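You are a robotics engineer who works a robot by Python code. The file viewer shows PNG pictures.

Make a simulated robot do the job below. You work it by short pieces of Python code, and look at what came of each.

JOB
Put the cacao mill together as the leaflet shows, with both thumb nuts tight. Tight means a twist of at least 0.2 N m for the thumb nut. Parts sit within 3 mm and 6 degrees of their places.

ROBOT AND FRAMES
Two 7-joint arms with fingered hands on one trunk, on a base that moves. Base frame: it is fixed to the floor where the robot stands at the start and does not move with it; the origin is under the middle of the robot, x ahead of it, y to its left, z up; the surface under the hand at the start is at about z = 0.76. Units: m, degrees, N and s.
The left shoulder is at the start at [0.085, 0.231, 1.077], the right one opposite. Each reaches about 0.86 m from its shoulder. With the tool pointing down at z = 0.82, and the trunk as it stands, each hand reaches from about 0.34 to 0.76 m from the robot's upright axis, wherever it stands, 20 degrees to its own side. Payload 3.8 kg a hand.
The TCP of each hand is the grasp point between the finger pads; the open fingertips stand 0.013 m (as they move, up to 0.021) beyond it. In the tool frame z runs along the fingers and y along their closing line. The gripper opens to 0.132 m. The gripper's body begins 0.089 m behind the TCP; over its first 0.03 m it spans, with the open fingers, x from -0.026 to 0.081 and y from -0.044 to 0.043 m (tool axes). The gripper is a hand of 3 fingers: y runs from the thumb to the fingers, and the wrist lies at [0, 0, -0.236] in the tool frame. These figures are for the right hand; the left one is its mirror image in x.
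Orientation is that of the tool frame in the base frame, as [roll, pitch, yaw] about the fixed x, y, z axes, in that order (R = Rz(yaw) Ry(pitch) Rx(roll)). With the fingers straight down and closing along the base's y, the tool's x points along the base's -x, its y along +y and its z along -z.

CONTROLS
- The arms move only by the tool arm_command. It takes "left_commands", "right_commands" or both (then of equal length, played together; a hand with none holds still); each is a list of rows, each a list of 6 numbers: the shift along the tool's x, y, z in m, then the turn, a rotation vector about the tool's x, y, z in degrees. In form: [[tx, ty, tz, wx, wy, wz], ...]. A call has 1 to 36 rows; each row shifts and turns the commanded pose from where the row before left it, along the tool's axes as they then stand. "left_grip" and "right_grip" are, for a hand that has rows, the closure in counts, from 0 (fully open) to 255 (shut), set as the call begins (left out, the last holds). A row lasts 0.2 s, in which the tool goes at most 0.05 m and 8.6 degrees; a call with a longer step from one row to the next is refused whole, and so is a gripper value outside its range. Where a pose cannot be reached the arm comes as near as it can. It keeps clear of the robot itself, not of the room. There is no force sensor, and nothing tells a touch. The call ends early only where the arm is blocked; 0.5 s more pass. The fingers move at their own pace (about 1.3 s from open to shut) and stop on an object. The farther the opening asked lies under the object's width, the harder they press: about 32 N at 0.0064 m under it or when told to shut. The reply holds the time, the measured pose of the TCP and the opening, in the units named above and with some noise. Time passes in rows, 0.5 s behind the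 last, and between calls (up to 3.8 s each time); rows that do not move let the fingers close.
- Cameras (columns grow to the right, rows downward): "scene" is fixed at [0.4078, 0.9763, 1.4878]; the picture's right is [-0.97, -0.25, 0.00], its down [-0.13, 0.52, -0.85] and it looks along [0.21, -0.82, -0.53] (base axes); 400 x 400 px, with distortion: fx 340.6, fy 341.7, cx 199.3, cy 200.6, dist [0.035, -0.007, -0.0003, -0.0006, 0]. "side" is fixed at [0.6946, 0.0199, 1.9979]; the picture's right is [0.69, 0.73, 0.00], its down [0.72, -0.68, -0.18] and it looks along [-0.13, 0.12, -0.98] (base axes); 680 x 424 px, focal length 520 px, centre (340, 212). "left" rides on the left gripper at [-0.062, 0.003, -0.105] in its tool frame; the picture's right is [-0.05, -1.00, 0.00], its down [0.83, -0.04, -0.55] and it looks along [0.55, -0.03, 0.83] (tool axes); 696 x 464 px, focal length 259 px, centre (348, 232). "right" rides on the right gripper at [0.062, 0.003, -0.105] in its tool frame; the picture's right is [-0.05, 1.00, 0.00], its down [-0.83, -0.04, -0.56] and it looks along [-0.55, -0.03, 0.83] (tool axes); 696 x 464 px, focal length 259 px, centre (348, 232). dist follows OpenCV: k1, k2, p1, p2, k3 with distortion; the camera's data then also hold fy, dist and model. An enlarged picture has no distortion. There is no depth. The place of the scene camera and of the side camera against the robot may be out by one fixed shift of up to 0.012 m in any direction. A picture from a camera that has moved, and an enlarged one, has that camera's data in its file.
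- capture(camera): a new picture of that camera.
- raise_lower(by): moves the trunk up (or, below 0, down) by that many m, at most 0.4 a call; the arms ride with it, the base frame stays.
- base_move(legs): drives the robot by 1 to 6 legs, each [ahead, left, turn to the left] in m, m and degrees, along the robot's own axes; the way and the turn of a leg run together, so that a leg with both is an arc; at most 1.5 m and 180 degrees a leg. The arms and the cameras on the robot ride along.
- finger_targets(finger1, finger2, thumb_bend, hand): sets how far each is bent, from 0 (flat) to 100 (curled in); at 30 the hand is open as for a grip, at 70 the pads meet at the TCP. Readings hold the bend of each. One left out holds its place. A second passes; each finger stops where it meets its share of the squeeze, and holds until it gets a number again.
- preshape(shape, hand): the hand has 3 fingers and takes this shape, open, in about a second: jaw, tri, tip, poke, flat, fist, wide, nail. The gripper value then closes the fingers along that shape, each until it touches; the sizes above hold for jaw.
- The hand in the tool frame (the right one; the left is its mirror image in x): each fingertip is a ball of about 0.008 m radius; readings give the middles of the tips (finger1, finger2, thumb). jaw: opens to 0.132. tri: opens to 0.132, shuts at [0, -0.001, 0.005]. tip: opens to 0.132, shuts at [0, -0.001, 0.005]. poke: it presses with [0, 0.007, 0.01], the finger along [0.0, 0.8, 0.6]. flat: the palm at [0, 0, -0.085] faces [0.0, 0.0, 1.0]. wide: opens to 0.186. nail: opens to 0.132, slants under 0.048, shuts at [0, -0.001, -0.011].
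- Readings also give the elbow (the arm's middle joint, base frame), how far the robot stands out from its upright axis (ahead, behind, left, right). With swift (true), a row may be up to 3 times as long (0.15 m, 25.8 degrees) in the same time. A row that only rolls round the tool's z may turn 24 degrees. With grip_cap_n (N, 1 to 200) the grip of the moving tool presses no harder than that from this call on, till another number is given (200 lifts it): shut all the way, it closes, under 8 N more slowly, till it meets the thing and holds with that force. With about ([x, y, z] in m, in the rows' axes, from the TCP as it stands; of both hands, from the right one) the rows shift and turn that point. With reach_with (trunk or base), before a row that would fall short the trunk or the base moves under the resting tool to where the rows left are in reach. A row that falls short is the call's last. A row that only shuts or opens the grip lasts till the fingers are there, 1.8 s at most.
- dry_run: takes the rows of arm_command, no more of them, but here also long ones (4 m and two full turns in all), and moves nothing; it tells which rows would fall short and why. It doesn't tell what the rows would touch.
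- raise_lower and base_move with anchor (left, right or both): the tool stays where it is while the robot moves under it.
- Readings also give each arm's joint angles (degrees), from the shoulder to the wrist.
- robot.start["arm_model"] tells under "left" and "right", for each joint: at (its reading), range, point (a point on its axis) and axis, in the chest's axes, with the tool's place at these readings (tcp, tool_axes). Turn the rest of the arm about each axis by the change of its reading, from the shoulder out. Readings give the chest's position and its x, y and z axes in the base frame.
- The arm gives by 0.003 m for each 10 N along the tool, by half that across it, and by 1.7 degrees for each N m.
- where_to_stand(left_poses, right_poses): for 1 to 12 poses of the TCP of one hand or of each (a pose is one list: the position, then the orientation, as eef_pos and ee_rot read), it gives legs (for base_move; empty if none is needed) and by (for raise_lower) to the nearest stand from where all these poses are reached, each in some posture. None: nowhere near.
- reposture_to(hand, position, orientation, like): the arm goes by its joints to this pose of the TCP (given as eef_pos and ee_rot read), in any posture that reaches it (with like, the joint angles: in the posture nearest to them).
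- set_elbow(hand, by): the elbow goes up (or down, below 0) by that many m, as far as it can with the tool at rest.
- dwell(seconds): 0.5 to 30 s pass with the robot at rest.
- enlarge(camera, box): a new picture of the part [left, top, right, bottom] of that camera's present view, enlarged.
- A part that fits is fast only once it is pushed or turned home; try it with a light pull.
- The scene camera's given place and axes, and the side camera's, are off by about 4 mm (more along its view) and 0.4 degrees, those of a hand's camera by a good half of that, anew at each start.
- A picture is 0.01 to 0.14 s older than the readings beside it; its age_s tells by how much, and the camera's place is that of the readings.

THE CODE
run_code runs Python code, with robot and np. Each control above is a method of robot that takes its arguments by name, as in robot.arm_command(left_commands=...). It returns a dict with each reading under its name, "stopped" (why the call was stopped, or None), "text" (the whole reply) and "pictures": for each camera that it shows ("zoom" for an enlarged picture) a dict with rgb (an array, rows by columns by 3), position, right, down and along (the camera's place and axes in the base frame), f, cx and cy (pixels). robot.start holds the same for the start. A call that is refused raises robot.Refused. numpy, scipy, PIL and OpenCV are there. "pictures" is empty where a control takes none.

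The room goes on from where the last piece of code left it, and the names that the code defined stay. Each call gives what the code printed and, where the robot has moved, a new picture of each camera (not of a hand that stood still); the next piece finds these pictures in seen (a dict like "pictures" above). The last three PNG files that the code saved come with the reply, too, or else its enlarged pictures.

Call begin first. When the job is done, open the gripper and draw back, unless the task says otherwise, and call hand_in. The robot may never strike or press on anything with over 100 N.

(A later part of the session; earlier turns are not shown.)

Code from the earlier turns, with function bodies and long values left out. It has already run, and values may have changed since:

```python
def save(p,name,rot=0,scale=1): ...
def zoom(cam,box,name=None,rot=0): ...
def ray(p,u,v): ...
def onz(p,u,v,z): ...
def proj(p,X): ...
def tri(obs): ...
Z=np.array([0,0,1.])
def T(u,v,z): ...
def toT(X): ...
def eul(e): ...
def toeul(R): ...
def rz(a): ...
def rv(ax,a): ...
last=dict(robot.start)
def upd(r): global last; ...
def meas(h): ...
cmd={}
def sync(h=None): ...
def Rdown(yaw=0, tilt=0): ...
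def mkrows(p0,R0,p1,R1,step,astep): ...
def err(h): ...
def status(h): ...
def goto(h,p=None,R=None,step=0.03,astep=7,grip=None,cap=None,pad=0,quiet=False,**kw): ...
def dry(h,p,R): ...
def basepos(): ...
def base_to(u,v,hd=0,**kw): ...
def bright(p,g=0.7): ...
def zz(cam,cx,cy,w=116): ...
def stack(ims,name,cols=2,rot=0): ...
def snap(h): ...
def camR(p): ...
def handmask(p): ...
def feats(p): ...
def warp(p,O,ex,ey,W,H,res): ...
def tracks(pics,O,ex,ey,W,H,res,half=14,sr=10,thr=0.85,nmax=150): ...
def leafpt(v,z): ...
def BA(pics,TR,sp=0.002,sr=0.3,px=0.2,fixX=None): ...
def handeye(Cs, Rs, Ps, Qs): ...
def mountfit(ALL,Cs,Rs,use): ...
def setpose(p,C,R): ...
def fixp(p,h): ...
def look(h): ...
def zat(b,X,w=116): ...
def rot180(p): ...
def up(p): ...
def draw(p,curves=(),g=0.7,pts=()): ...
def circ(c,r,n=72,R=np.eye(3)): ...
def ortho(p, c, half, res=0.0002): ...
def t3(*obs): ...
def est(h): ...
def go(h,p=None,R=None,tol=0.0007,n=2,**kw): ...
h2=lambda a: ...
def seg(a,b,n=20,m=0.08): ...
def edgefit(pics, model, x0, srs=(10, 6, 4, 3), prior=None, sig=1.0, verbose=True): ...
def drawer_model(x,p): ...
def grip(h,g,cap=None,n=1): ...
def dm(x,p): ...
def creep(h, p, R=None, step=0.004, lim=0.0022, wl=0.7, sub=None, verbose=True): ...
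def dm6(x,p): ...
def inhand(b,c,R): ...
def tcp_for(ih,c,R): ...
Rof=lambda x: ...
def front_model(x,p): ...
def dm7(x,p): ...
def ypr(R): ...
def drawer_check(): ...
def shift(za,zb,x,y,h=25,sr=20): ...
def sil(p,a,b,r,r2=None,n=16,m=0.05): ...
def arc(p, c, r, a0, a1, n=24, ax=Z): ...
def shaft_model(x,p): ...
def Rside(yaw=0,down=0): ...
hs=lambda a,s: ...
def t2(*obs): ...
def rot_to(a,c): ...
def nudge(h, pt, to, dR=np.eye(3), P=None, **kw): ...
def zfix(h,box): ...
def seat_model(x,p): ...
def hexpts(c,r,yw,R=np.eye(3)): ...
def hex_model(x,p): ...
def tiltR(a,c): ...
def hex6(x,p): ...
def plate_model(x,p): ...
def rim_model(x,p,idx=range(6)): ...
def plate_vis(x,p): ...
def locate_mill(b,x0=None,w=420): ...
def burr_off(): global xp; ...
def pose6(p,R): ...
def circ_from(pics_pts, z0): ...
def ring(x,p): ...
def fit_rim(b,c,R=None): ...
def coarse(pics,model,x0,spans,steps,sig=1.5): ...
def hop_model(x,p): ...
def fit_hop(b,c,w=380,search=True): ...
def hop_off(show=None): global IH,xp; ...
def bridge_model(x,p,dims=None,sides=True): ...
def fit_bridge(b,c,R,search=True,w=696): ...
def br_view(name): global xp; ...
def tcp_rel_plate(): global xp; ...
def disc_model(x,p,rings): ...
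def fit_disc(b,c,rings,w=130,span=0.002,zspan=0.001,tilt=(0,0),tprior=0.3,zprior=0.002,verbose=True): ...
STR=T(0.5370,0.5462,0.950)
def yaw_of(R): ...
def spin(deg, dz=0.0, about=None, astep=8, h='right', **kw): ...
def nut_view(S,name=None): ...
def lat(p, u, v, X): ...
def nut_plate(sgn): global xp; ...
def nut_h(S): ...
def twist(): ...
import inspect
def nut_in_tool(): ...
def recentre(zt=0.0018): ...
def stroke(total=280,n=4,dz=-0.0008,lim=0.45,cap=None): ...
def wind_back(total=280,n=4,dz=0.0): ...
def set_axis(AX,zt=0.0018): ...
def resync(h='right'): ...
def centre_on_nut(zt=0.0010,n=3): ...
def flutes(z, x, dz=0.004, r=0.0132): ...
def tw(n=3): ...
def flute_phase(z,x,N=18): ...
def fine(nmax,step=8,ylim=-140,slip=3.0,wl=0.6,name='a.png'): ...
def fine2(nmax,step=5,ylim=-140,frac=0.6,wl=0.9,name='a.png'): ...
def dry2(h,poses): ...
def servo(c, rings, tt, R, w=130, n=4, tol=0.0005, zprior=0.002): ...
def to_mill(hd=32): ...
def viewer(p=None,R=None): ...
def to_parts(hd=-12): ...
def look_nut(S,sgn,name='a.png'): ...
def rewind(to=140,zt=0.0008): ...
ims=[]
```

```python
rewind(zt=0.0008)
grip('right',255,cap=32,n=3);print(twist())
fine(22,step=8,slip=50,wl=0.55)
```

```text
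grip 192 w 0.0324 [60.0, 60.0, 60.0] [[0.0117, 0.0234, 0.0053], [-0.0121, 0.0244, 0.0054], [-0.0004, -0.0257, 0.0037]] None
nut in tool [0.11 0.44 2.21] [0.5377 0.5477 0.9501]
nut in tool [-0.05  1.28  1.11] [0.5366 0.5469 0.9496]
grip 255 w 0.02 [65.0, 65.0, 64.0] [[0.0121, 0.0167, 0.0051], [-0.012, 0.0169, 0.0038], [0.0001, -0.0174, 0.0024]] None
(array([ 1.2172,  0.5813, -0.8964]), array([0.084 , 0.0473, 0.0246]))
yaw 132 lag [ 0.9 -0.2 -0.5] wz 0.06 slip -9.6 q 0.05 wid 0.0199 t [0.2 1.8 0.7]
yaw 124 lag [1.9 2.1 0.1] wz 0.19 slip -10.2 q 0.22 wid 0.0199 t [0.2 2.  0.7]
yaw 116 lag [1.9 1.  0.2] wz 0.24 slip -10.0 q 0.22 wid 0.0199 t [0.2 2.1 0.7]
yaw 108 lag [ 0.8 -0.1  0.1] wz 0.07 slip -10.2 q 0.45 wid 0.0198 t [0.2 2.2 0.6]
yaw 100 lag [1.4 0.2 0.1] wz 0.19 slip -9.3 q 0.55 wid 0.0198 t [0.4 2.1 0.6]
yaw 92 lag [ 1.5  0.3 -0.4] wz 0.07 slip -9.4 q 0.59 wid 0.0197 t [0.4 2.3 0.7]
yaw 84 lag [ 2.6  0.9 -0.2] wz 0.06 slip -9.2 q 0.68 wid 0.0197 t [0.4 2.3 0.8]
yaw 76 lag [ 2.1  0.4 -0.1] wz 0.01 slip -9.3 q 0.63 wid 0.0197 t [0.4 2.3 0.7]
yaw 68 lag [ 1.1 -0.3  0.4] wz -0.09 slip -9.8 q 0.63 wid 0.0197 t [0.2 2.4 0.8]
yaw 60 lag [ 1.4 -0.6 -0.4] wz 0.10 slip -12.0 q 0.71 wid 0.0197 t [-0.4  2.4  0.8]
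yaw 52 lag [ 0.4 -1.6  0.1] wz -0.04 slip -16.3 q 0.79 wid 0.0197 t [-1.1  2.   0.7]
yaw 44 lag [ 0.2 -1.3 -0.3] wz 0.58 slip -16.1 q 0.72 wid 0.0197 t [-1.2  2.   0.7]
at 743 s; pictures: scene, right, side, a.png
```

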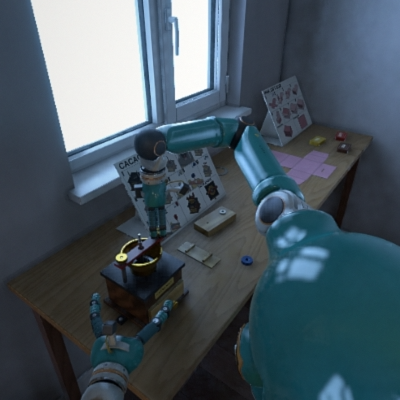

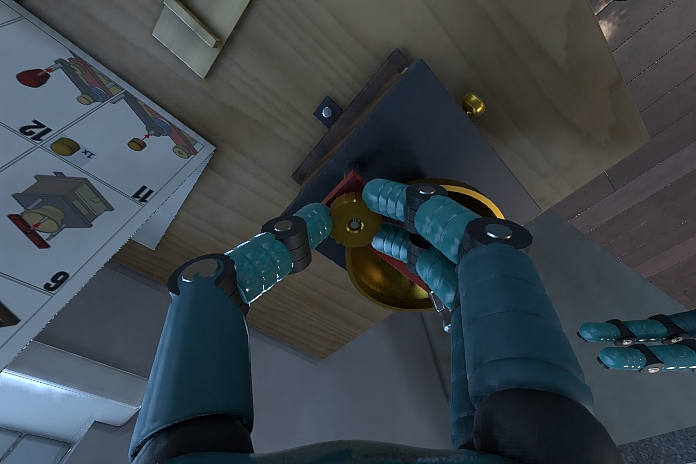

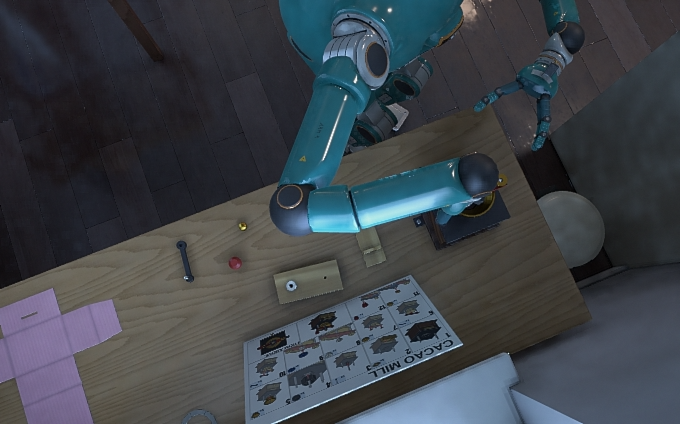

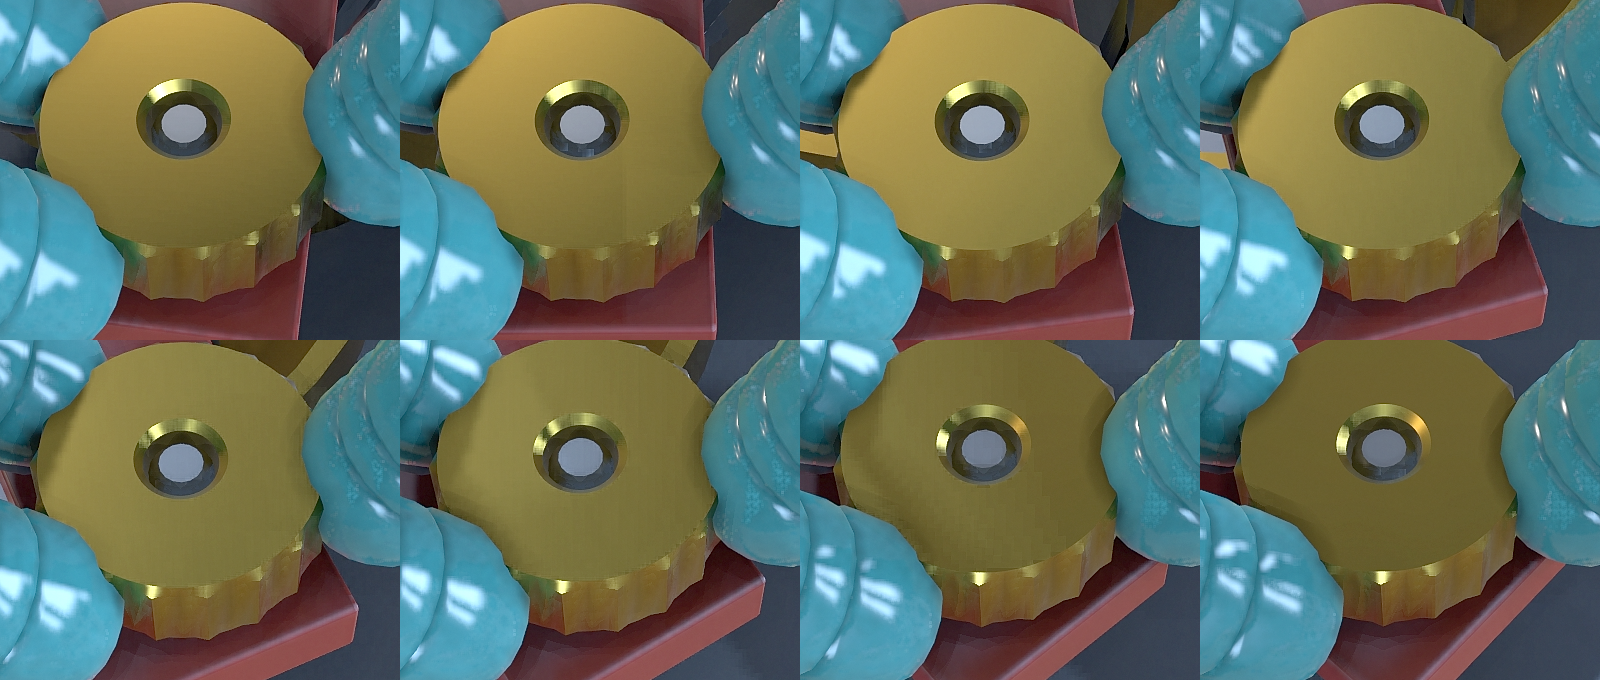

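```python
fine2(14,step=5,wl=0.95)
```

```text
yaw 39 lag [ 0.5 -2.1  0.3] wz 0.24 slip -0.7 tot -0.7 q 0.72 wid 0.0197 t [-1.4  2.   0.7] j [71.3, 101.7, -23.7, 125.4, 110.4, -98.3, -46.9]
yaw 34 lag [-0.1 -1.4 -0.5] wz 0.18 slip -0.8 tot -1.5 q 0.71 wid 0.0196 t [-1.6  1.9  0.6] j [71.4, 101.8, -23.9, 125.4, 110.6, -98.2, -41.9]
yaw 29 lag [-0.9 -1.4  0.4] wz 0.18 slip 0.3 tot -1.3 q 0.73 wid 0.0193 t [-1.6  2.   0.9] j [71.4, 101.9, -24.1, 125.3, 110.7, -98.0, -37.2]
yaw 24 lag [-1.3 -1.4  0.1] wz 0.23 slip -0.2 tot -1.4 q 0.74 wid 0.0188 t [-1.6  2.   0.9] j [71.5, 102.2, -24.2, 125.6, 110.7, -97.6, -32.2]
yaw 19 lag [-1.4 -0.9  0.1] wz 0.56 slip -0.2 tot -1.7 q 0.76 wid 0.0189 t [-1.6  1.9  0.8] j [72.0, 101.8, -24.4, 125.7, 110.5, -98.2, -27.0]
yaw 14 lag [-1.6 -1.7  0.5] wz 0.47 slip -0.1 tot -1.8 q 0.77 wid 0.0189 t [-1.7  1.9  1. ] j [71.9, 102.2, -24.5, 125.8, 110.6, -97.6, -22.2]
yaw 9 lag [-2.1 -1.3  0.2] wz 0.30 slip -1.1 tot -2.9 q 0.76 wid 0.0188 t [-1.8  1.8  0.7] j [71.9, 102.4, -24.7, 125.9, 110.7, -97.3, -17.2]
yaw 4 lag [-2.6 -0.2 -0. ] wz 0.64 slip -0.7 tot -3.6 q 0.78 wid 0.0185 t [-1.9  1.7  0.9] j [72.4, 101.9, -24.9, 125.9, 110.6, -98.0, -11.9]
yaw -1 lag [-2.4  0.1  0.6] wz 0.42 slip -1.0 tot -4.6 q 0.76 wid 0.0184 t [-2.1  1.6  1. ] j [72.4, 102.3, -25.0, 125.9, 110.9, -97.4, -7.1]
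yaw -6 lag [-2.5 -0.1  0.8] wz 0.67 slip -0.4 tot -5.1 q 0.78 wid 0.0184 t [-2.2  1.6  1.1] j [72.4, 102.4, -25.1, 126.0, 110.8, -97.3, -2.3]
yaw -11 lag [-2.4 -0.9  0.5] wz 0.89 slip -0.6 tot -5.7 q 0.82 wid 0.0184 t [-2.2  1.6  1. ] j [72.8, 102.0, -25.3, 126.0, 110.6, -97.7, 2.9]
yaw -16 lag [-2.4  0.4  0.4] wz 0.50 slip -0.1 tot -5.8 q 0.85 wid 0.0184 t [-2.3  1.5  1. ] j [74.4, 102.5, -27.5, 126.0, 111.0, -97.0, 7.9]
yaw -21 lag [-2.6  0.6  0.3] wz 0.85 slip -0.2 tot -5.9 q 0.87 wid 0.0184 t [-2.2  1.6  1. ] j [74.3, 103.0, -27.5, 126.1, 111.1, -96.4, 12.3]
yaw -26 lag [-3.4  0.8  0.5] wz 0.74 slip -0.4 tot -6.4 q 0.89 wid 0.0184 t [-2.3  1.5  1. ] j [74.5, 102.8, -27.7, 126.1, 111.1, -96.5, 17.5]
at 752 s; pictures: scene, right, side, a.png
```

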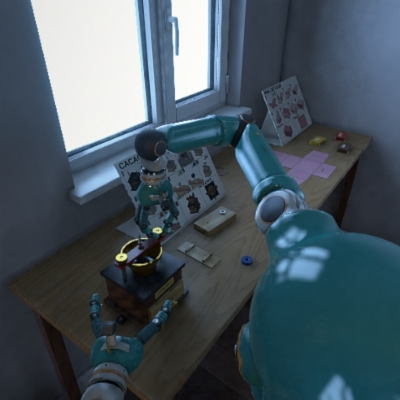

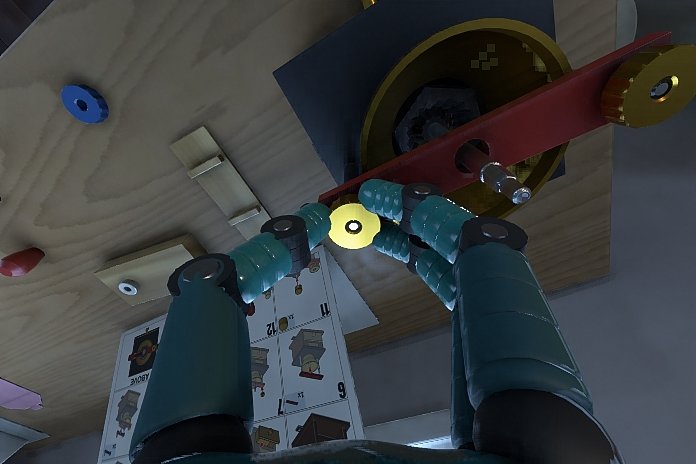

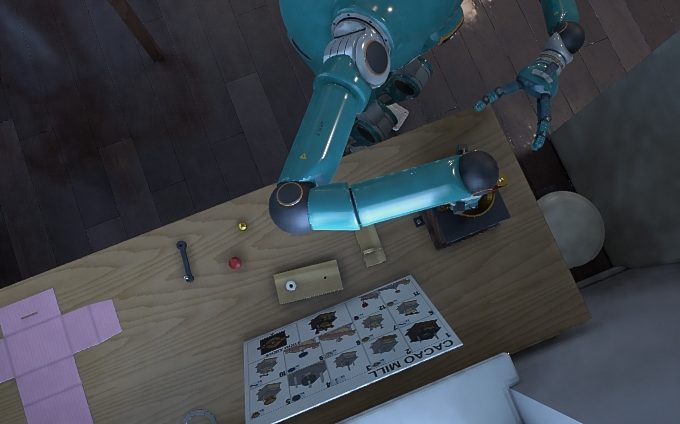

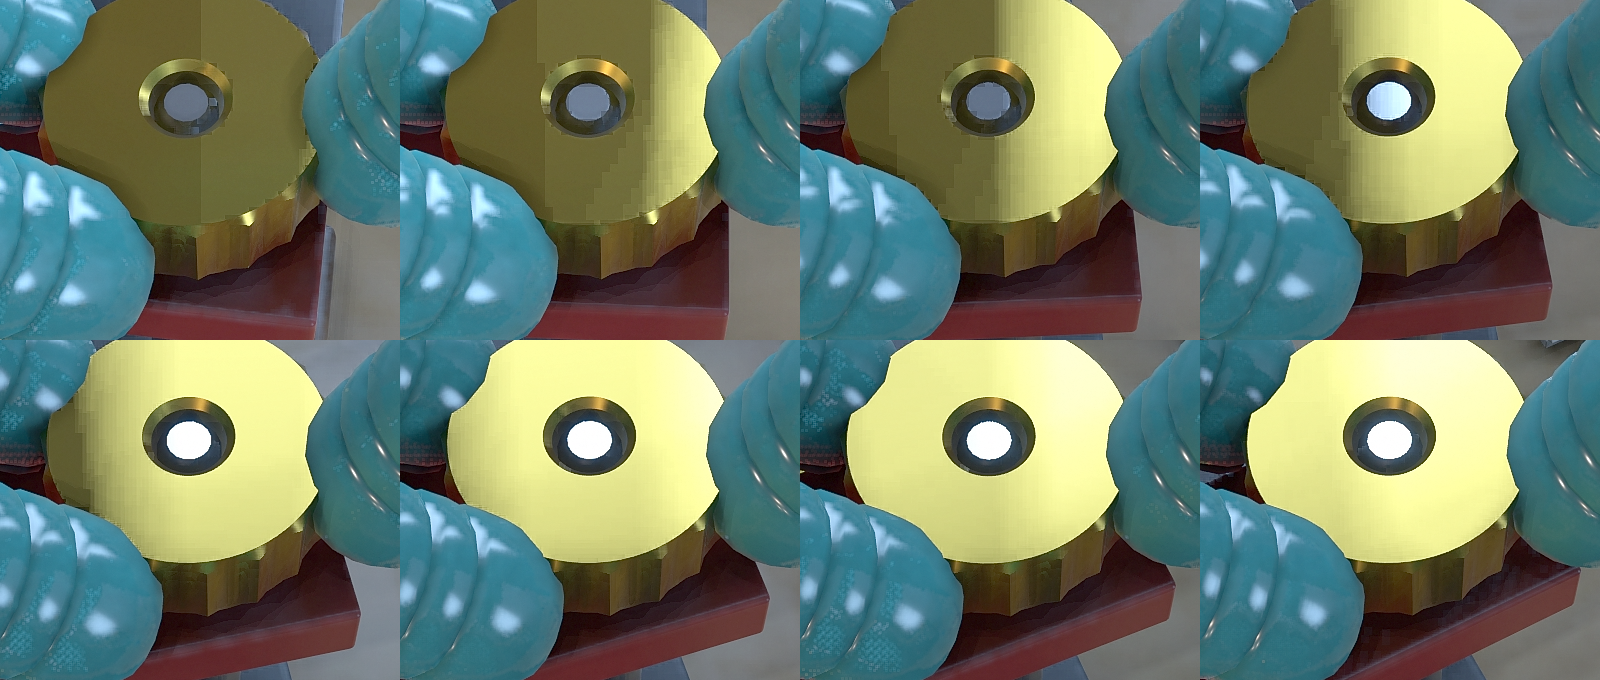

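```python
fine2(2,step=5,wl=1.1)
j0=last['right_joint angles'];w0=twist()[1]
grip('right',195,cap=32,n=3);print('springback',np.round(twist()[1]-w0,2),np.array(last['right_joint angles'])-j0)
resync();p,R=cmd['right'];goto('right',p+Z*0.06,Rdown(yaw_of(R),0),step=0.012)
l=look('left')
stack([draw(zat(l,T(0.5375,0.6095,0.945),200)),draw(zat(l,STR-Z*0.010,60))],'a.png')
```

```text
yaw -31 lag [-3.2  1.1  0.9] wz 0.77 slip -0.0 tot -0.0 q 0.89 wid 0.0184 t [-2.3  1.5  1. ] j [74.9, 102.4, -27.8, 126.2, 110.8, -97.0, 23.0]
yaw -36 lag [-2.8  0.5 -0.3] wz 0.57 slip -1.3 tot -1.4 q 0.90 wid 0.0187 t [-2.6  1.6  1. ] j [75.0, 102.4, -27.9, 126.3, 110.8, -96.9, 28.1]
grip 195 w 0.0323 [60.0, 61.0, 60.0] [[0.0118, 0.024, 0.0037], [-0.0119, 0.0235, 0.0058], [0.0008, -0.0248, 0.0043]] None
springback [-0.12 -0.26 -0.81] [ 0.1  0.1  0.  -0.5 -0.3 -0.3  0.4]
right T=[0.5368 0.5442 1.0117] err_mm=[-0.9 -1.  -0.9] werr=[0.1 0.1 0. ] w=0.0323 j=[83.7, 99.3, -24.5, 120.7, 115.4, -108.8, 30.3]
at 756 s; pictures: scene, right, side, a.png
```

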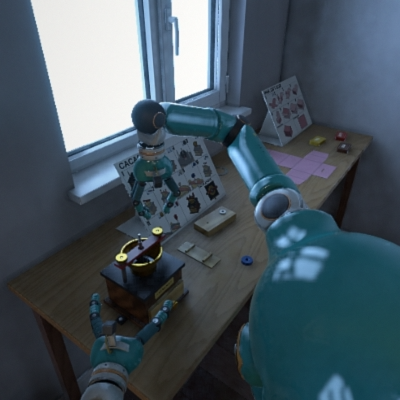

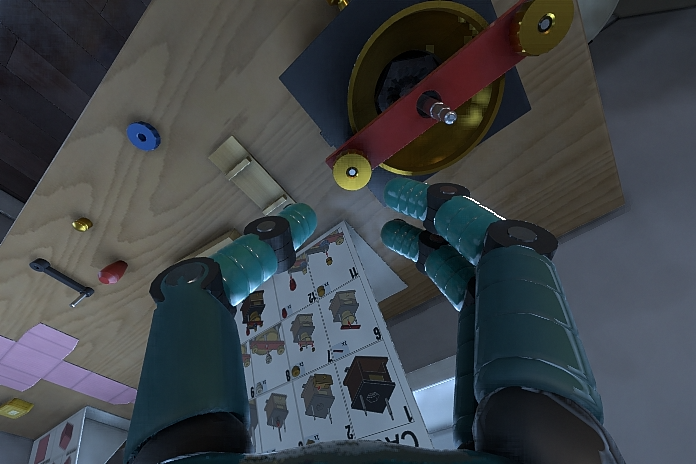

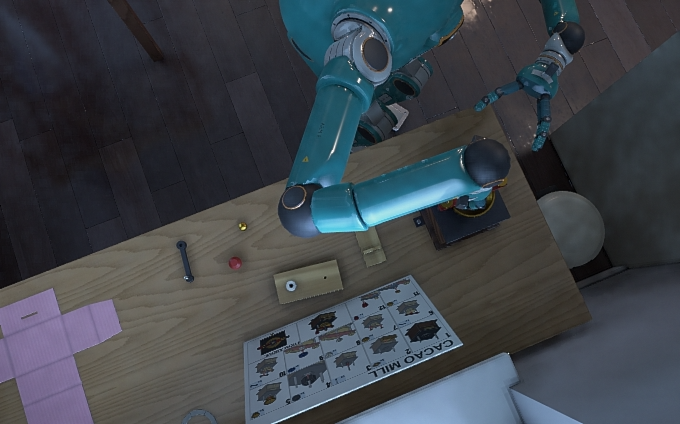

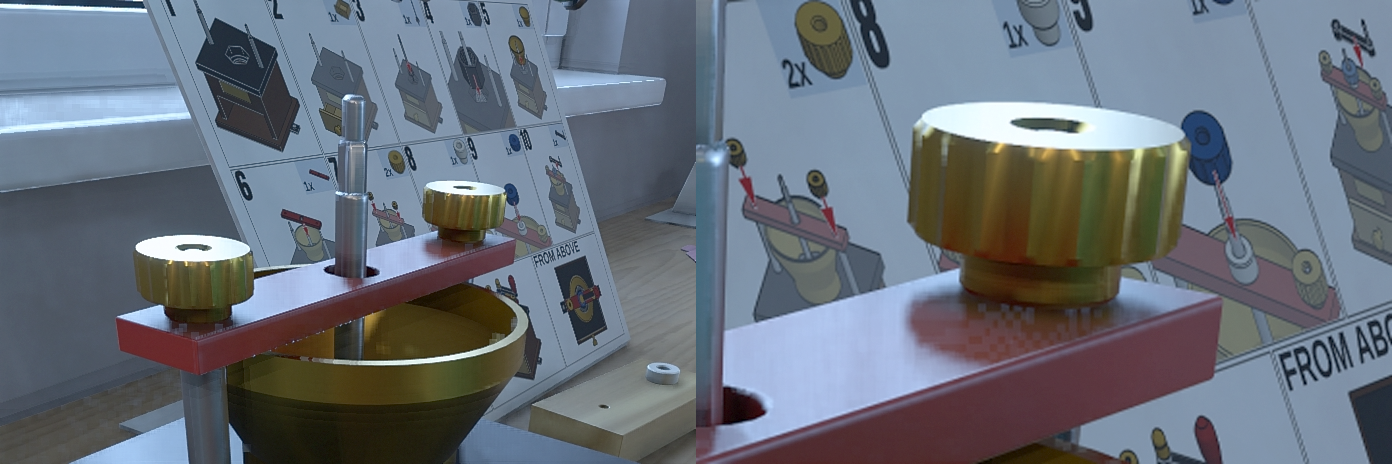

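```python
goto('right',T(0.51,0.58,1.04),Rdown(30,0),grip=175)
l=look('left');save(l,'l.png')
to_parts(-12)
goto('right',T(0.50,0.22,0.98),Rdown(0,0))
go('right',T(0.5661,0.177,0.86),Rdown(0,0))
b=look('right');c=T(0.5661,0.177,0.7936)
stack([draw(up(zat(b,c,116)))],'a.png',cols=1)
```

```text
right T=[0.5102 0.5805 1.0385] err_mm=[ 0.2  0.5 -1.5] werr=[-0.  -0.4  0.2] w=0.0412 j=[105.6, 93.4, -39.8, 121.5, 119.3, -111.3, -25.9]
left T=[0.4218 0.9016 1.1751] err_mm=[0. 0. 0.] werr=[0. 0. 0.] w=0.132 j=[66.2, 54.8, -15.9, 115.3, -78.2, 59.8, -102.7] right T=[0.5107 0.5811 1.1168] err_mm=[0. 0. 0.] werr=[0. 0. 0.] w=0.0412 j=[86.7, 82.2, -33.5, 115.6, 112.4, -115.2, -27.2]
None (np.float64(0.0383746913226475), np.float64(0.625556091062897), -11.5)
right T=[0.4976 0.2192 0.982 ] err_mm=[-2.4 -0.8  2. ] werr=[-0.2  0.   0. ] w=0.0412 j=[86.6, 69.5, -56.1, 88.4, 91.2, -98.6, -63.1]
right at [0.567  0.1769 0.8608] e=[ 0.9 -0.1  0.8] w=[-0.24 -0.07  0.06] wid=0.0412 j=[81.5, 55.5, -60.0, 61.0, 82.0, -87.4, -79.8]
at 770 s; pictures: scene, right, left, side, l.png, a.png
```

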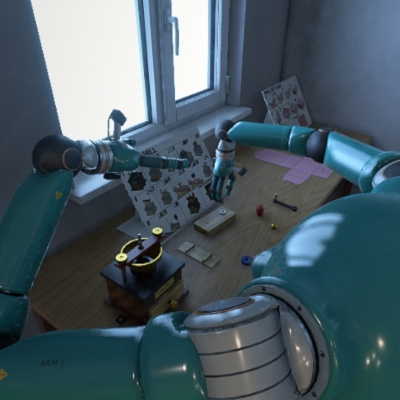

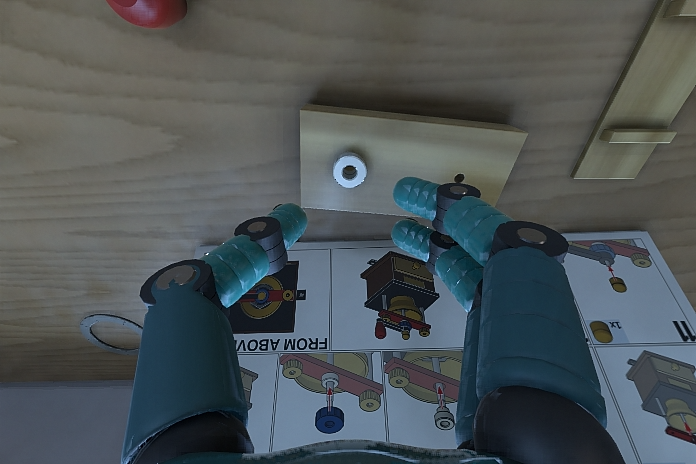

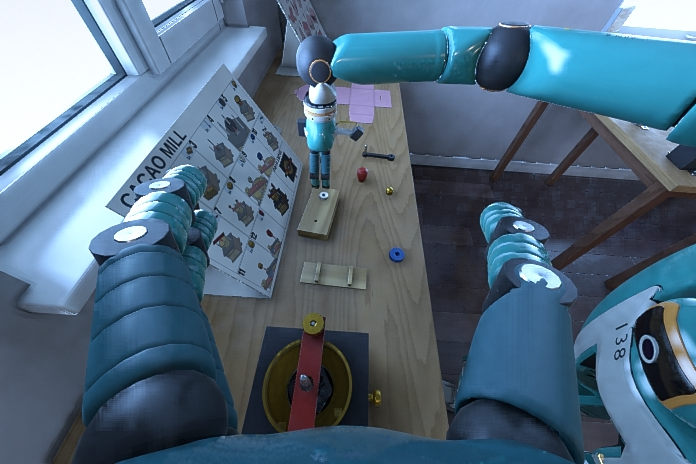

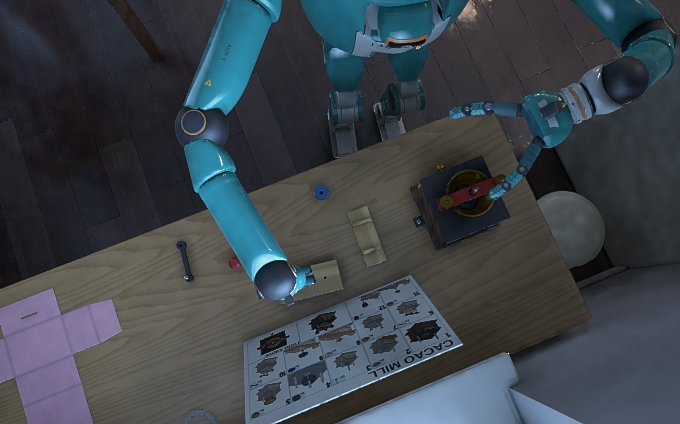

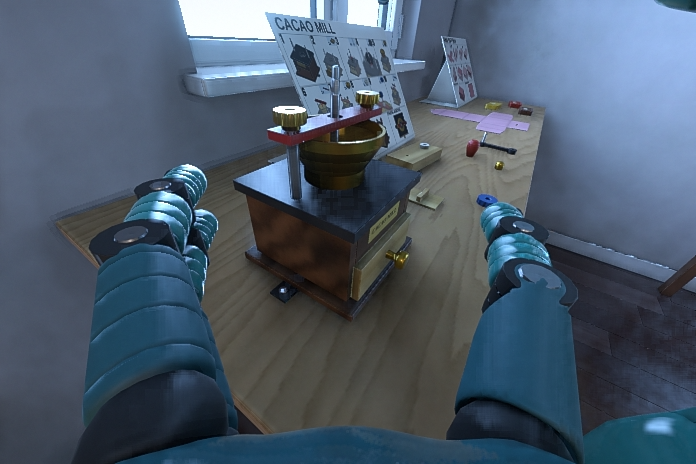

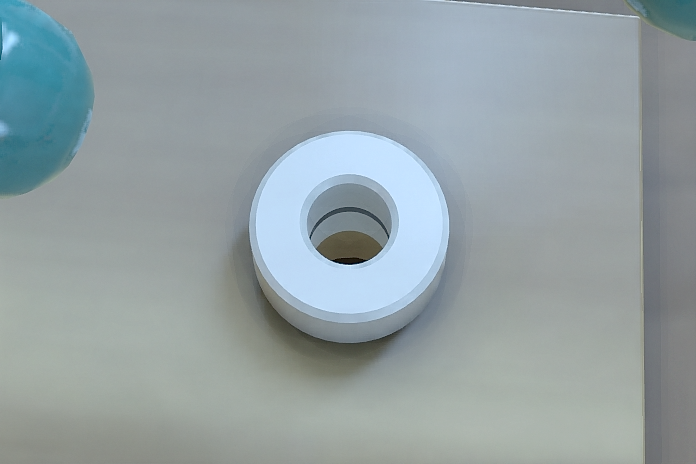

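```python
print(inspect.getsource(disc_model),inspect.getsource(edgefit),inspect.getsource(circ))
z1=up(zat(b,c,116))
ims=[draw(up(zz('right',265,295,150))) if False else None]
def zbox(h,cx,cy,w):
    b=look(h);hh=w*464/696;x0=min(max(cx-w/2,0),696-w);y0=min(max(cy-hh/2,0),464-hh)
    r=robot.enlarge(camera=h,box=[round(x0),round(y0),round(x0+w),round(y0+hh)]);p=dict(r['pictures']['zoom']);p['cx']-=0.5;p['cy']-=0.5
    for k in('position','right','down','along','tcp','hand'): p[k]=b[k]
    return p
ims=[draw(up(zbox('right',*a))) for a in [(265,300,150),(398,298,150),(330,395,140),(425,395,140)]]
stack(ims,'b.png')
```

```text
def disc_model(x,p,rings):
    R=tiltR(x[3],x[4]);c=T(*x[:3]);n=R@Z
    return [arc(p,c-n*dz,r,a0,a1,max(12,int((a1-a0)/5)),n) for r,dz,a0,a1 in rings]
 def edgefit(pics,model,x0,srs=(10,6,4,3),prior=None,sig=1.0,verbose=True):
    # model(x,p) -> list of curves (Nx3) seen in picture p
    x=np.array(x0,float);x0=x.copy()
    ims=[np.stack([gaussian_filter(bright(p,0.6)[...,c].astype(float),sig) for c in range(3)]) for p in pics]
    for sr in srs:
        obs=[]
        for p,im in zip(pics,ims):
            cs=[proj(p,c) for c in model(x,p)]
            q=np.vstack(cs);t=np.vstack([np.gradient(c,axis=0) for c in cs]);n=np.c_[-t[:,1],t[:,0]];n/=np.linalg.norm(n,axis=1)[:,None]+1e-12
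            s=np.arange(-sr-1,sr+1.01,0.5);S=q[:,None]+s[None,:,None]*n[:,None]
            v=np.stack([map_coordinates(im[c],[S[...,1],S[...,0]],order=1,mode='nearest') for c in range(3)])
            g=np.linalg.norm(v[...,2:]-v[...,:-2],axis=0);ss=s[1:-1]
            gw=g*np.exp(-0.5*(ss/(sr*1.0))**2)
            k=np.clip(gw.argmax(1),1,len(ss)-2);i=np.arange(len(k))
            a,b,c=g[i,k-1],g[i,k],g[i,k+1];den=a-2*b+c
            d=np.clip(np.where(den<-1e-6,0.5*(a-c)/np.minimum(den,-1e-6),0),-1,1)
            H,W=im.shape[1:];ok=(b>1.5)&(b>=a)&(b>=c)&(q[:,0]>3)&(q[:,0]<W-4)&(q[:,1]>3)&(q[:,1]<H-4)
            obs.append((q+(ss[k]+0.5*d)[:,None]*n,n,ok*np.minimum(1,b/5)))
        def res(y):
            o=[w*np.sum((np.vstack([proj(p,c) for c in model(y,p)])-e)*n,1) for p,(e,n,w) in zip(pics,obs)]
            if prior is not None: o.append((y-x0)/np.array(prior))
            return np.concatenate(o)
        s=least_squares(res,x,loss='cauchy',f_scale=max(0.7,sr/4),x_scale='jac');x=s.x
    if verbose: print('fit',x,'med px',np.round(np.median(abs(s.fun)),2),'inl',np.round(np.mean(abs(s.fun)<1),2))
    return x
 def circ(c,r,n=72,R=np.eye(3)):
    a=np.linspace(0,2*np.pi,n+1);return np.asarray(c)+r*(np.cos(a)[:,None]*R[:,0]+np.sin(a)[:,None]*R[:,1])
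at 770 s; pictures: b.png
```

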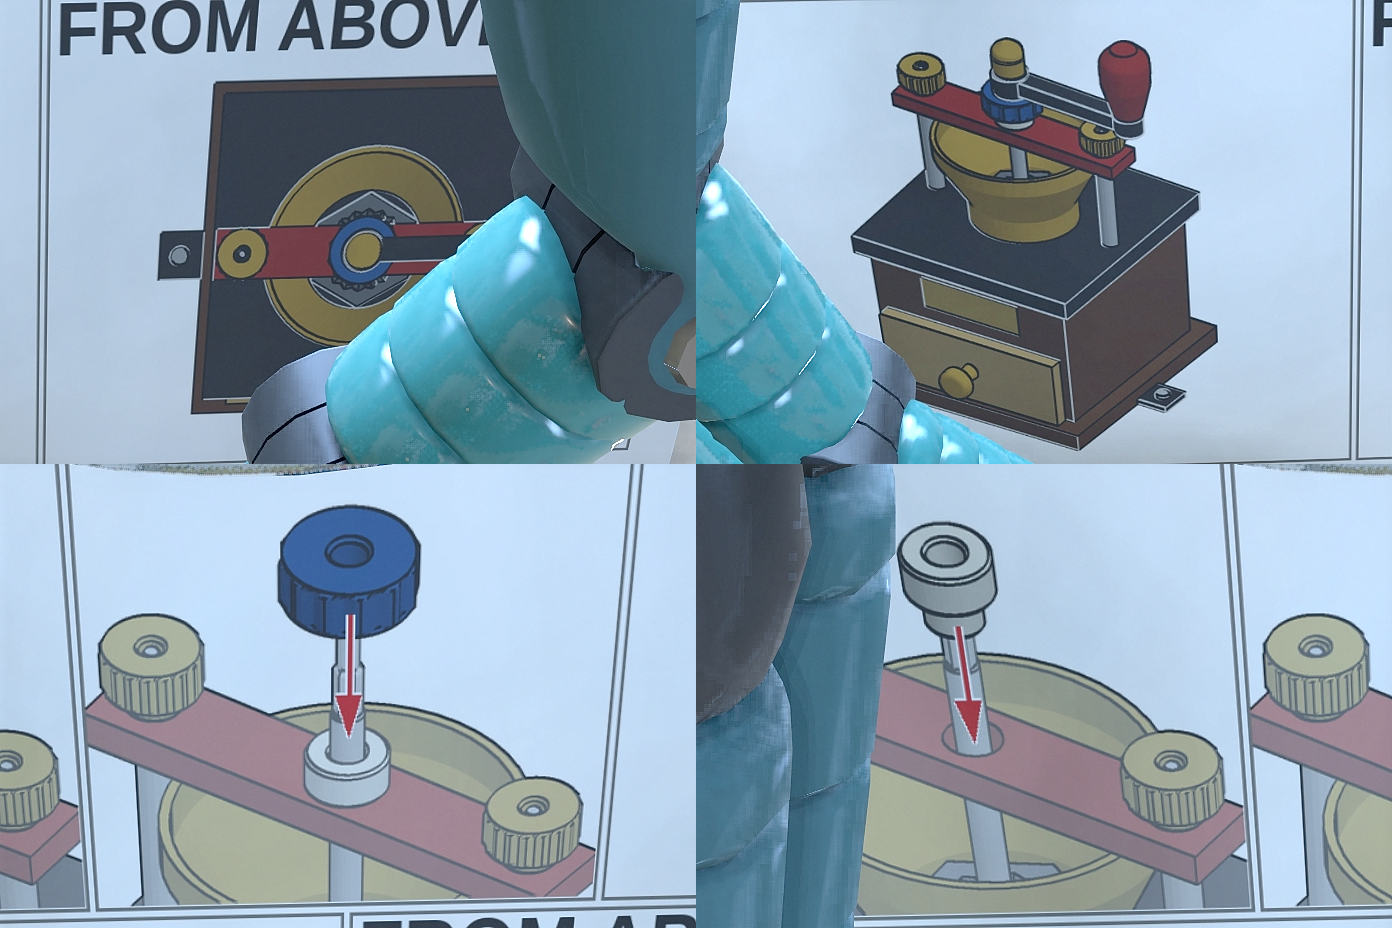

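```python
R=Rdown(0,0)
go('right',T(0.5671,0.176,0.815),R,step=0.015)
b=look('right');z2=up(zat(b,c,116))
def m(x,p): return disc_model([x[0],x[1],x[2],0,0],p,[(x[3],0,-180,180),(x[4],0,-180,180)])
x0=[0.5665,0.177,0.7936,0.01065,0.0056]
xa=edgefit([z1],m,coarse([z1],m,x0,[.003,.003,0,0,0],[.0003,.0003,.001,1,1],sig=2),srs=(4,3,2),prior=[.01,.01,.00001,.001,.001])
xb=edgefit([z2],m,coarse([z2],m,x0,[.003,.003,0,0,0],[.0003,.0003,.001,1,1],sig=2),srs=(4,3,2),prior=[.01,.01,.00001,.001,.001])
print(toT(z1['position']),toT(z2['position']))
stack([draw(z1,m(xa,z1)),draw(z2,m(xb,z2))],'a.png')
```

```text
right at [0.567  0.1756 0.8151] e=[-0.1 -0.4  0.1] w=[0.36 0.29 0.  ] wid=0.0412 j=[78.8, 52.2, -61.9, 56.0, 81.7, -82.6, -82.1]
fit [0.567  0.1767 0.7936 0.0108 0.0057] med px 0.05 inl 1.0
fit [0.5663 0.1766 0.7936 0.0108 0.0057] med px 0.07 inl 1.0
[0.5025 0.1795 0.9642] [0.5031 0.1772 0.9189]
at 773 s; pictures: scene, right, side, a.png
```

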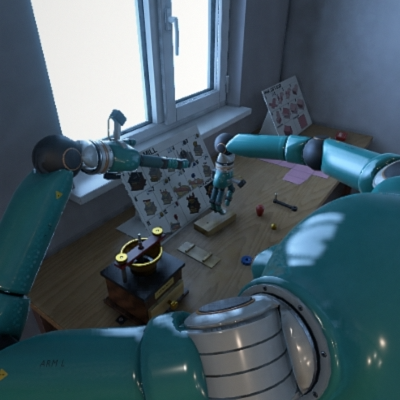

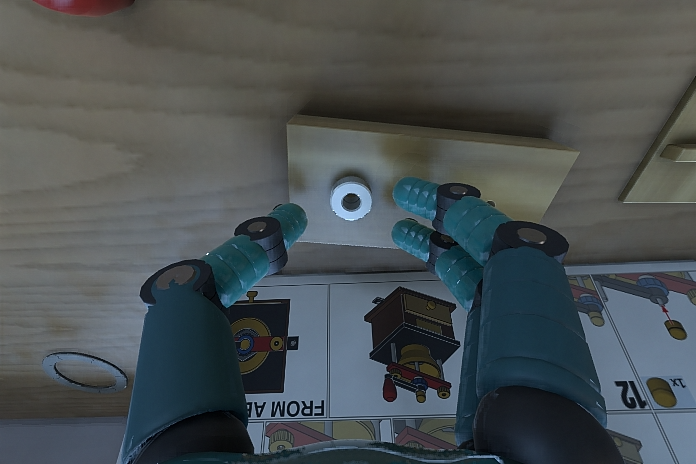

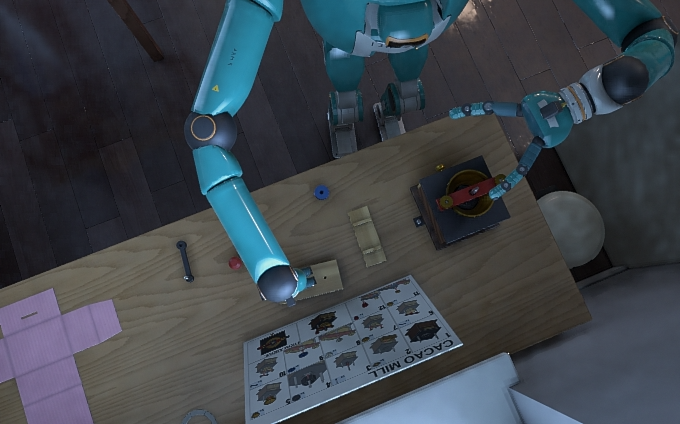

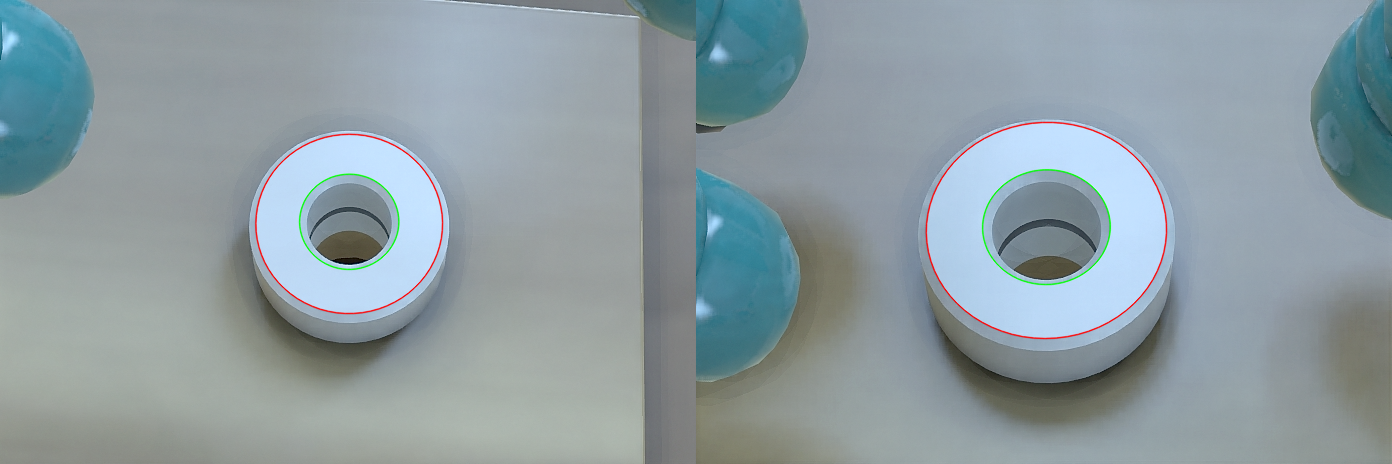

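```python
BUSH=[(0.0108,0,-180,180),(0.0057,0,-180,180)]
grip('right',192,cap=8,n=1)
c=T(0.5665,0.1767,0.7936)
c,z=servo(c,BUSH,np.array([0,0.001,0.009]),R,n=3,w=116)
c,z=servo(c,BUSH,np.array([0,0.001,0.0052]),R,n=3,w=116)
print(twist())
stack([draw(up(zat(look('right'),c,170))),draw(zat(look('left'),c,60))],'a.png')
```

```text
grip 192 w 0.0321 [60.0, 61.0, 60.0] [[0.0121, 0.0254, 0.0044], [-0.0129, 0.0234, 0.005], [-0.0003, -0.0245, 0.004]] None
in tool [ 0.67  0.49 21.68] [0.5663 0.1766 0.7936 0.0061 0.0632]
in tool [0.02 0.75 9.57] [ 0.5661  0.1768  0.7934 -0.0513 -0.0019]
in tool [-0.02  0.68  9.39] [ 0.5661  0.1767  0.7934 -0.0598 -0.0473]
in tool [-0.02  0.68  9.38] [ 0.5661  0.1767  0.7934 -0.0607  0.0001]
in tool [0.1  0.61 7.24] [ 0.5665  0.1777  0.7931 -0.0058 -0.0227]
in tool [0.28 0.84 7.11] [ 0.5665  0.1778  0.793  -0.0664 -0.0107]
(array([0.5717, 2.2573, 4.606 ]), array([0.3053, 0.1316, 0.0064]))
at 776 s; pictures: scene, right, side, a.png
```

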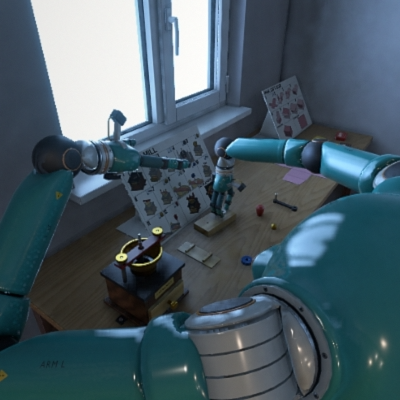

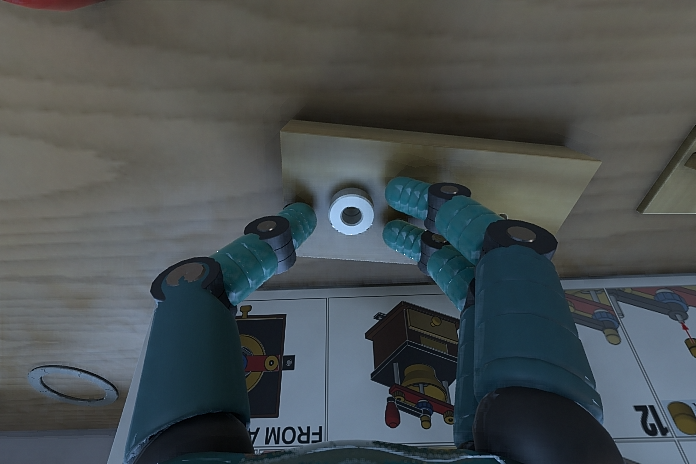

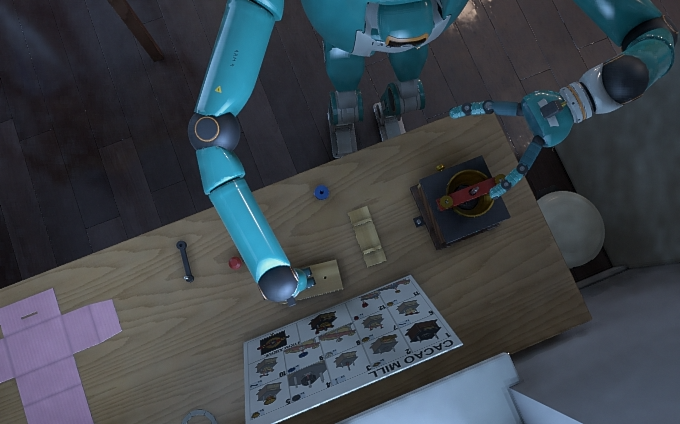

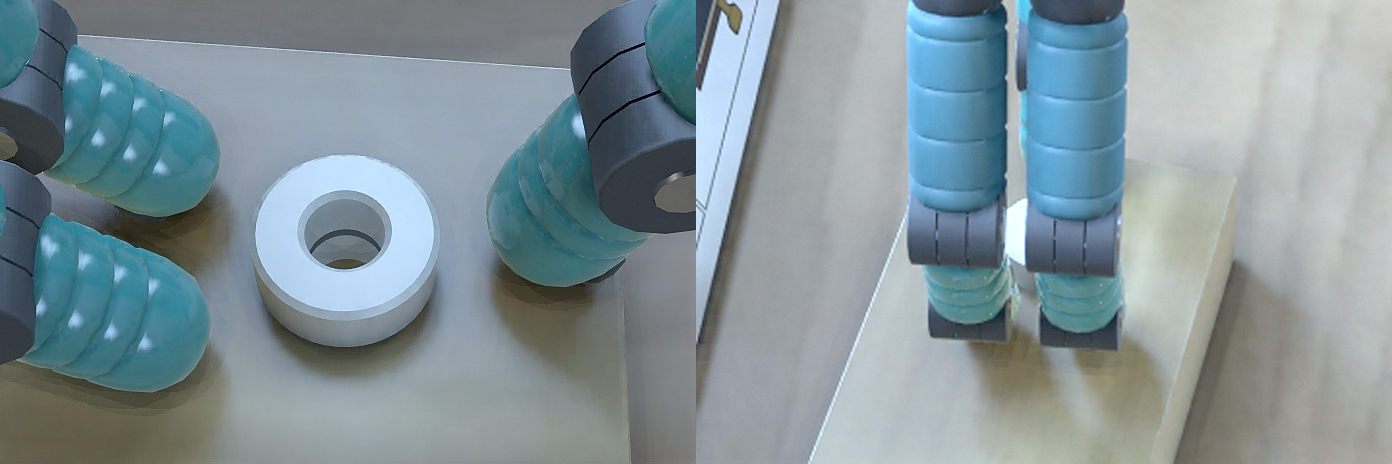

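```python
p,R=cmd['right'];goto('right',p+Z*0.0035,R,pad=1);print(twist())
b=look('right');P,Q=b['tcp'];x,z=fit_disc(b,c,BUSH,w=116,verbose=False);print(Q.T@(T(*x[:3])-P)*1e3)
grip('right',255,cap=7,n=3)
def held(rings,tt,w=116,tprior=5):
    b=look('right');P,Q=b['tcp'];x,z=fit_disc(b,P+Q@tt,rings,w=w,tprior=tprior,verbose=False);c=T(*x[:3]);t=Q.T@(c-P)
    print('in tool',np.round(t*1e3,1),np.round(x,4),'lag',np.round(toT(P-cmd['right'][0])*1e3,1),'wid',last['right_width']);return t,x,z
BT,x,z=held(BUSH,np.array([0,0.001,0.007]));ims=[draw(z)]
p,R=cmd['right'];goto('right',p+Z*0.005,R,step=0.003,pad=1,quiet=True)
BT,x,z=held(BUSH,BT);ims.append(draw(z))
stack(ims,'a.png')
```

```text
right T=[0.5666 0.1755 0.8003] err_mm=[0.4 0.9 1.3] werr=[ 0.4  0.2 -0. ] w=0.0326 j=[77.8, 50.9, -61.8, 54.3, 81.2, -81.4, -83.2]
(array([0.3513, 0.8268, 1.8545]), array([0.3948, 0.2227, 0.0243]))
[0.7776 0.9482 6.9761]
grip 255 w 0.012 [65.0, 66.0, 66.0] [[0.0119, 0.016, 0.006], [-0.0126, 0.015, 0.0063], [-0.0001, -0.017, 0.0049]] None
in tool [1.1 1.2 7.6] [ 0.5662  0.1764  0.7934 -0.0325 -0.3153] lag [1.  0.5 2. ] wid 0.012
in tool [ 1.9 -0.1  9.6] [ 0.5652  0.1762  0.7963  0.9998 -0.5228] lag [0.9 1.6 1.9] wid 0.0118
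at 779 s; pictures: scene, right, side, a.png
```

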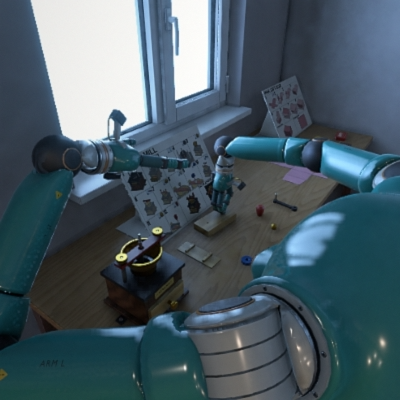

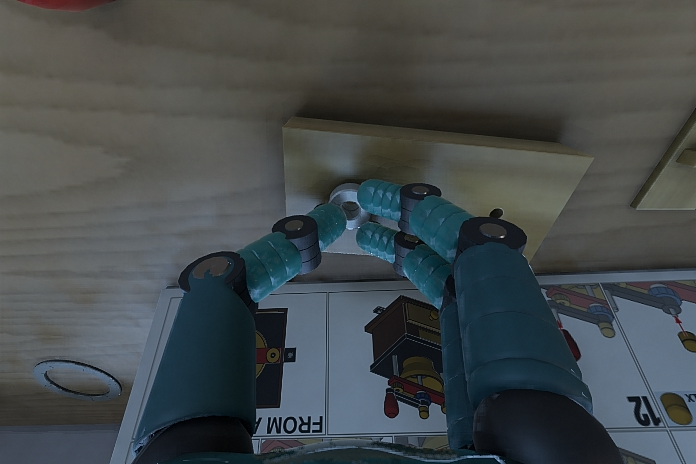

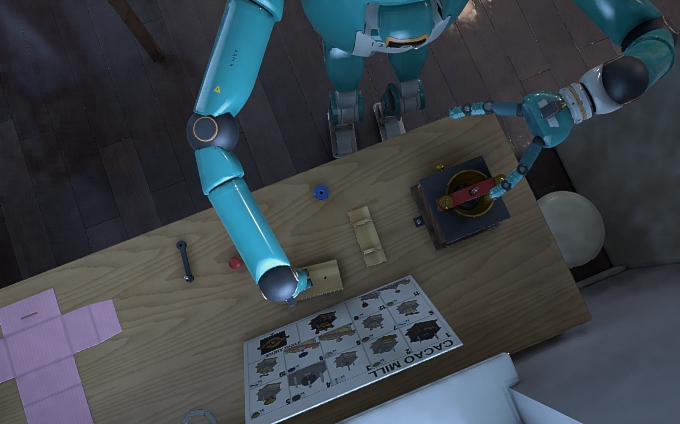

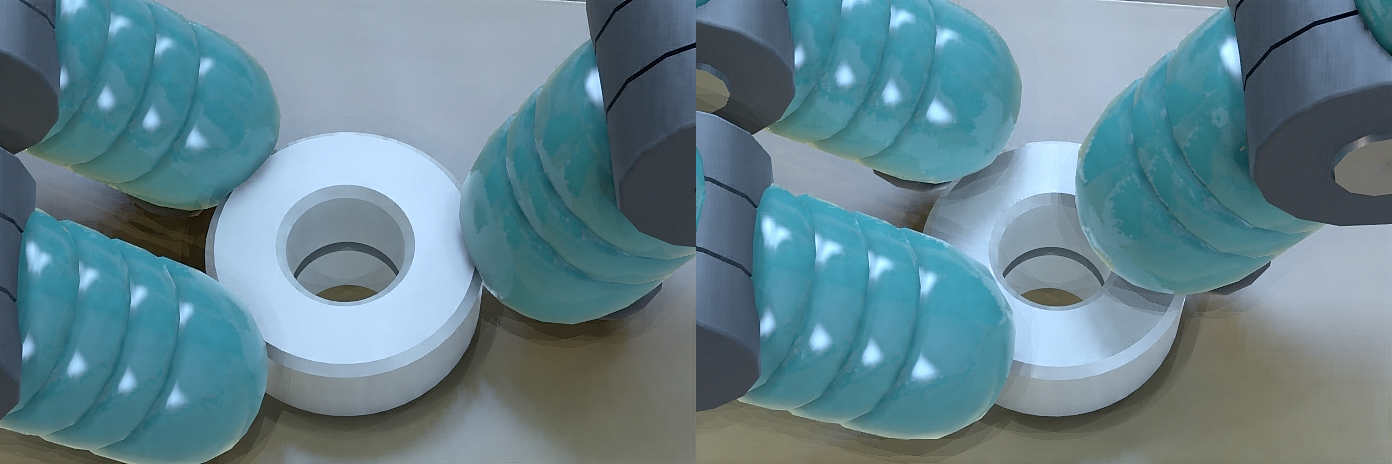

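```python
grip('right',192,n=1)
resync();goto('right',cmd['right'][0]+Z*0.05,R,step=0.015)
r=upd(robot.preshape(shape='nail',hand='right'));print(r['text'][:600])
ims=[]
for g in (150,175,195,215):
    grip('right',g,cap=8,n=2)
    b=look('right');P,Q=b['tcp'];ims.append(draw(up(zat(b,P,260))))
stack(ims,'a.png')
```

```text
grip 192 w 0.0337 [61.0, 60.0, 60.0] [[0.0118, 0.0241, 0.0051], [-0.0117, 0.0238, 0.0051], [-0.0007, -0.0261, 0.0039]] None
right T=[0.5671 0.1762 0.854 ] err_mm=[ 0.   0.8 -0.1] werr=[-0.2 -0.2  0.1] w=0.0337 j=[80.8, 54.7, -60.1, 59.7, 81.7, -86.6, -80.5]
t: 782.2
left_eef_pos: [0.6743, 0.3466, 1.1782]
left_ee_rot: [179.7, 70.3, 70.3]
left_width: 0.132
left_shape: jaw
left_bend: [30.0, 30.0, 30.0]
left_fingertips: [[-0.0113, 0.0735, 0.0052], [0.0118, 0.0743, 0.005], [-0.0003, -0.0752, 0.0033]]
left_joint angles: [66.5, 55.0, -15.8, 115.4, -78.2, 59.9, -102.4]
left_elbow: [0.7435, 0.7932, 1.0709]
right_eef_pos: [0.5928, -0.0397, 0.854]
right_ee_rot: [-179.8, 0.2, 159.0]
right_width: 0.1223
right_shape: nail
right_bend: [31.0, 31.0, 33.0]
right_fingertips: [[0.0117, 0.0719, 0.0057], [-0.0117, 0.0722, 0.0057], [0.0006, -0.074, 0.0038]]
right_joint
grip 150 w 0.0541 [56.0, 56.0, 42.0] [[0.0119, 0.0352, -0.0062], [-0.0118, 0.0348, -0.0073], [-0.0003, -0.0358, -0.0075]] None
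grip 175 w 0.0408 [62.0, 62.0, 45.0] [[0.0122, 0.0289, -0.0108], [-0.0116, 0.0283, -0.0114], [0.0004, -0.0301, -0.0112]] None
grip 195 w 0.0313 [65.0, 65.0, 49.0] [[0.0128, 0.0235, -0.0109], [-0.0121, 0.0244, -0.0107], [0.0001, -0.0236, -0.0122]] None
grip 215 w 0.0209 [70.0, 70.0, 53.0] [[0.012, 0.0178, -0.0109], [-0.012, 0.0179, -0.0106], [-0.0004, -0.0192, -0.0119]] None
at 789 s; pictures: scene, right, side, a.png
```

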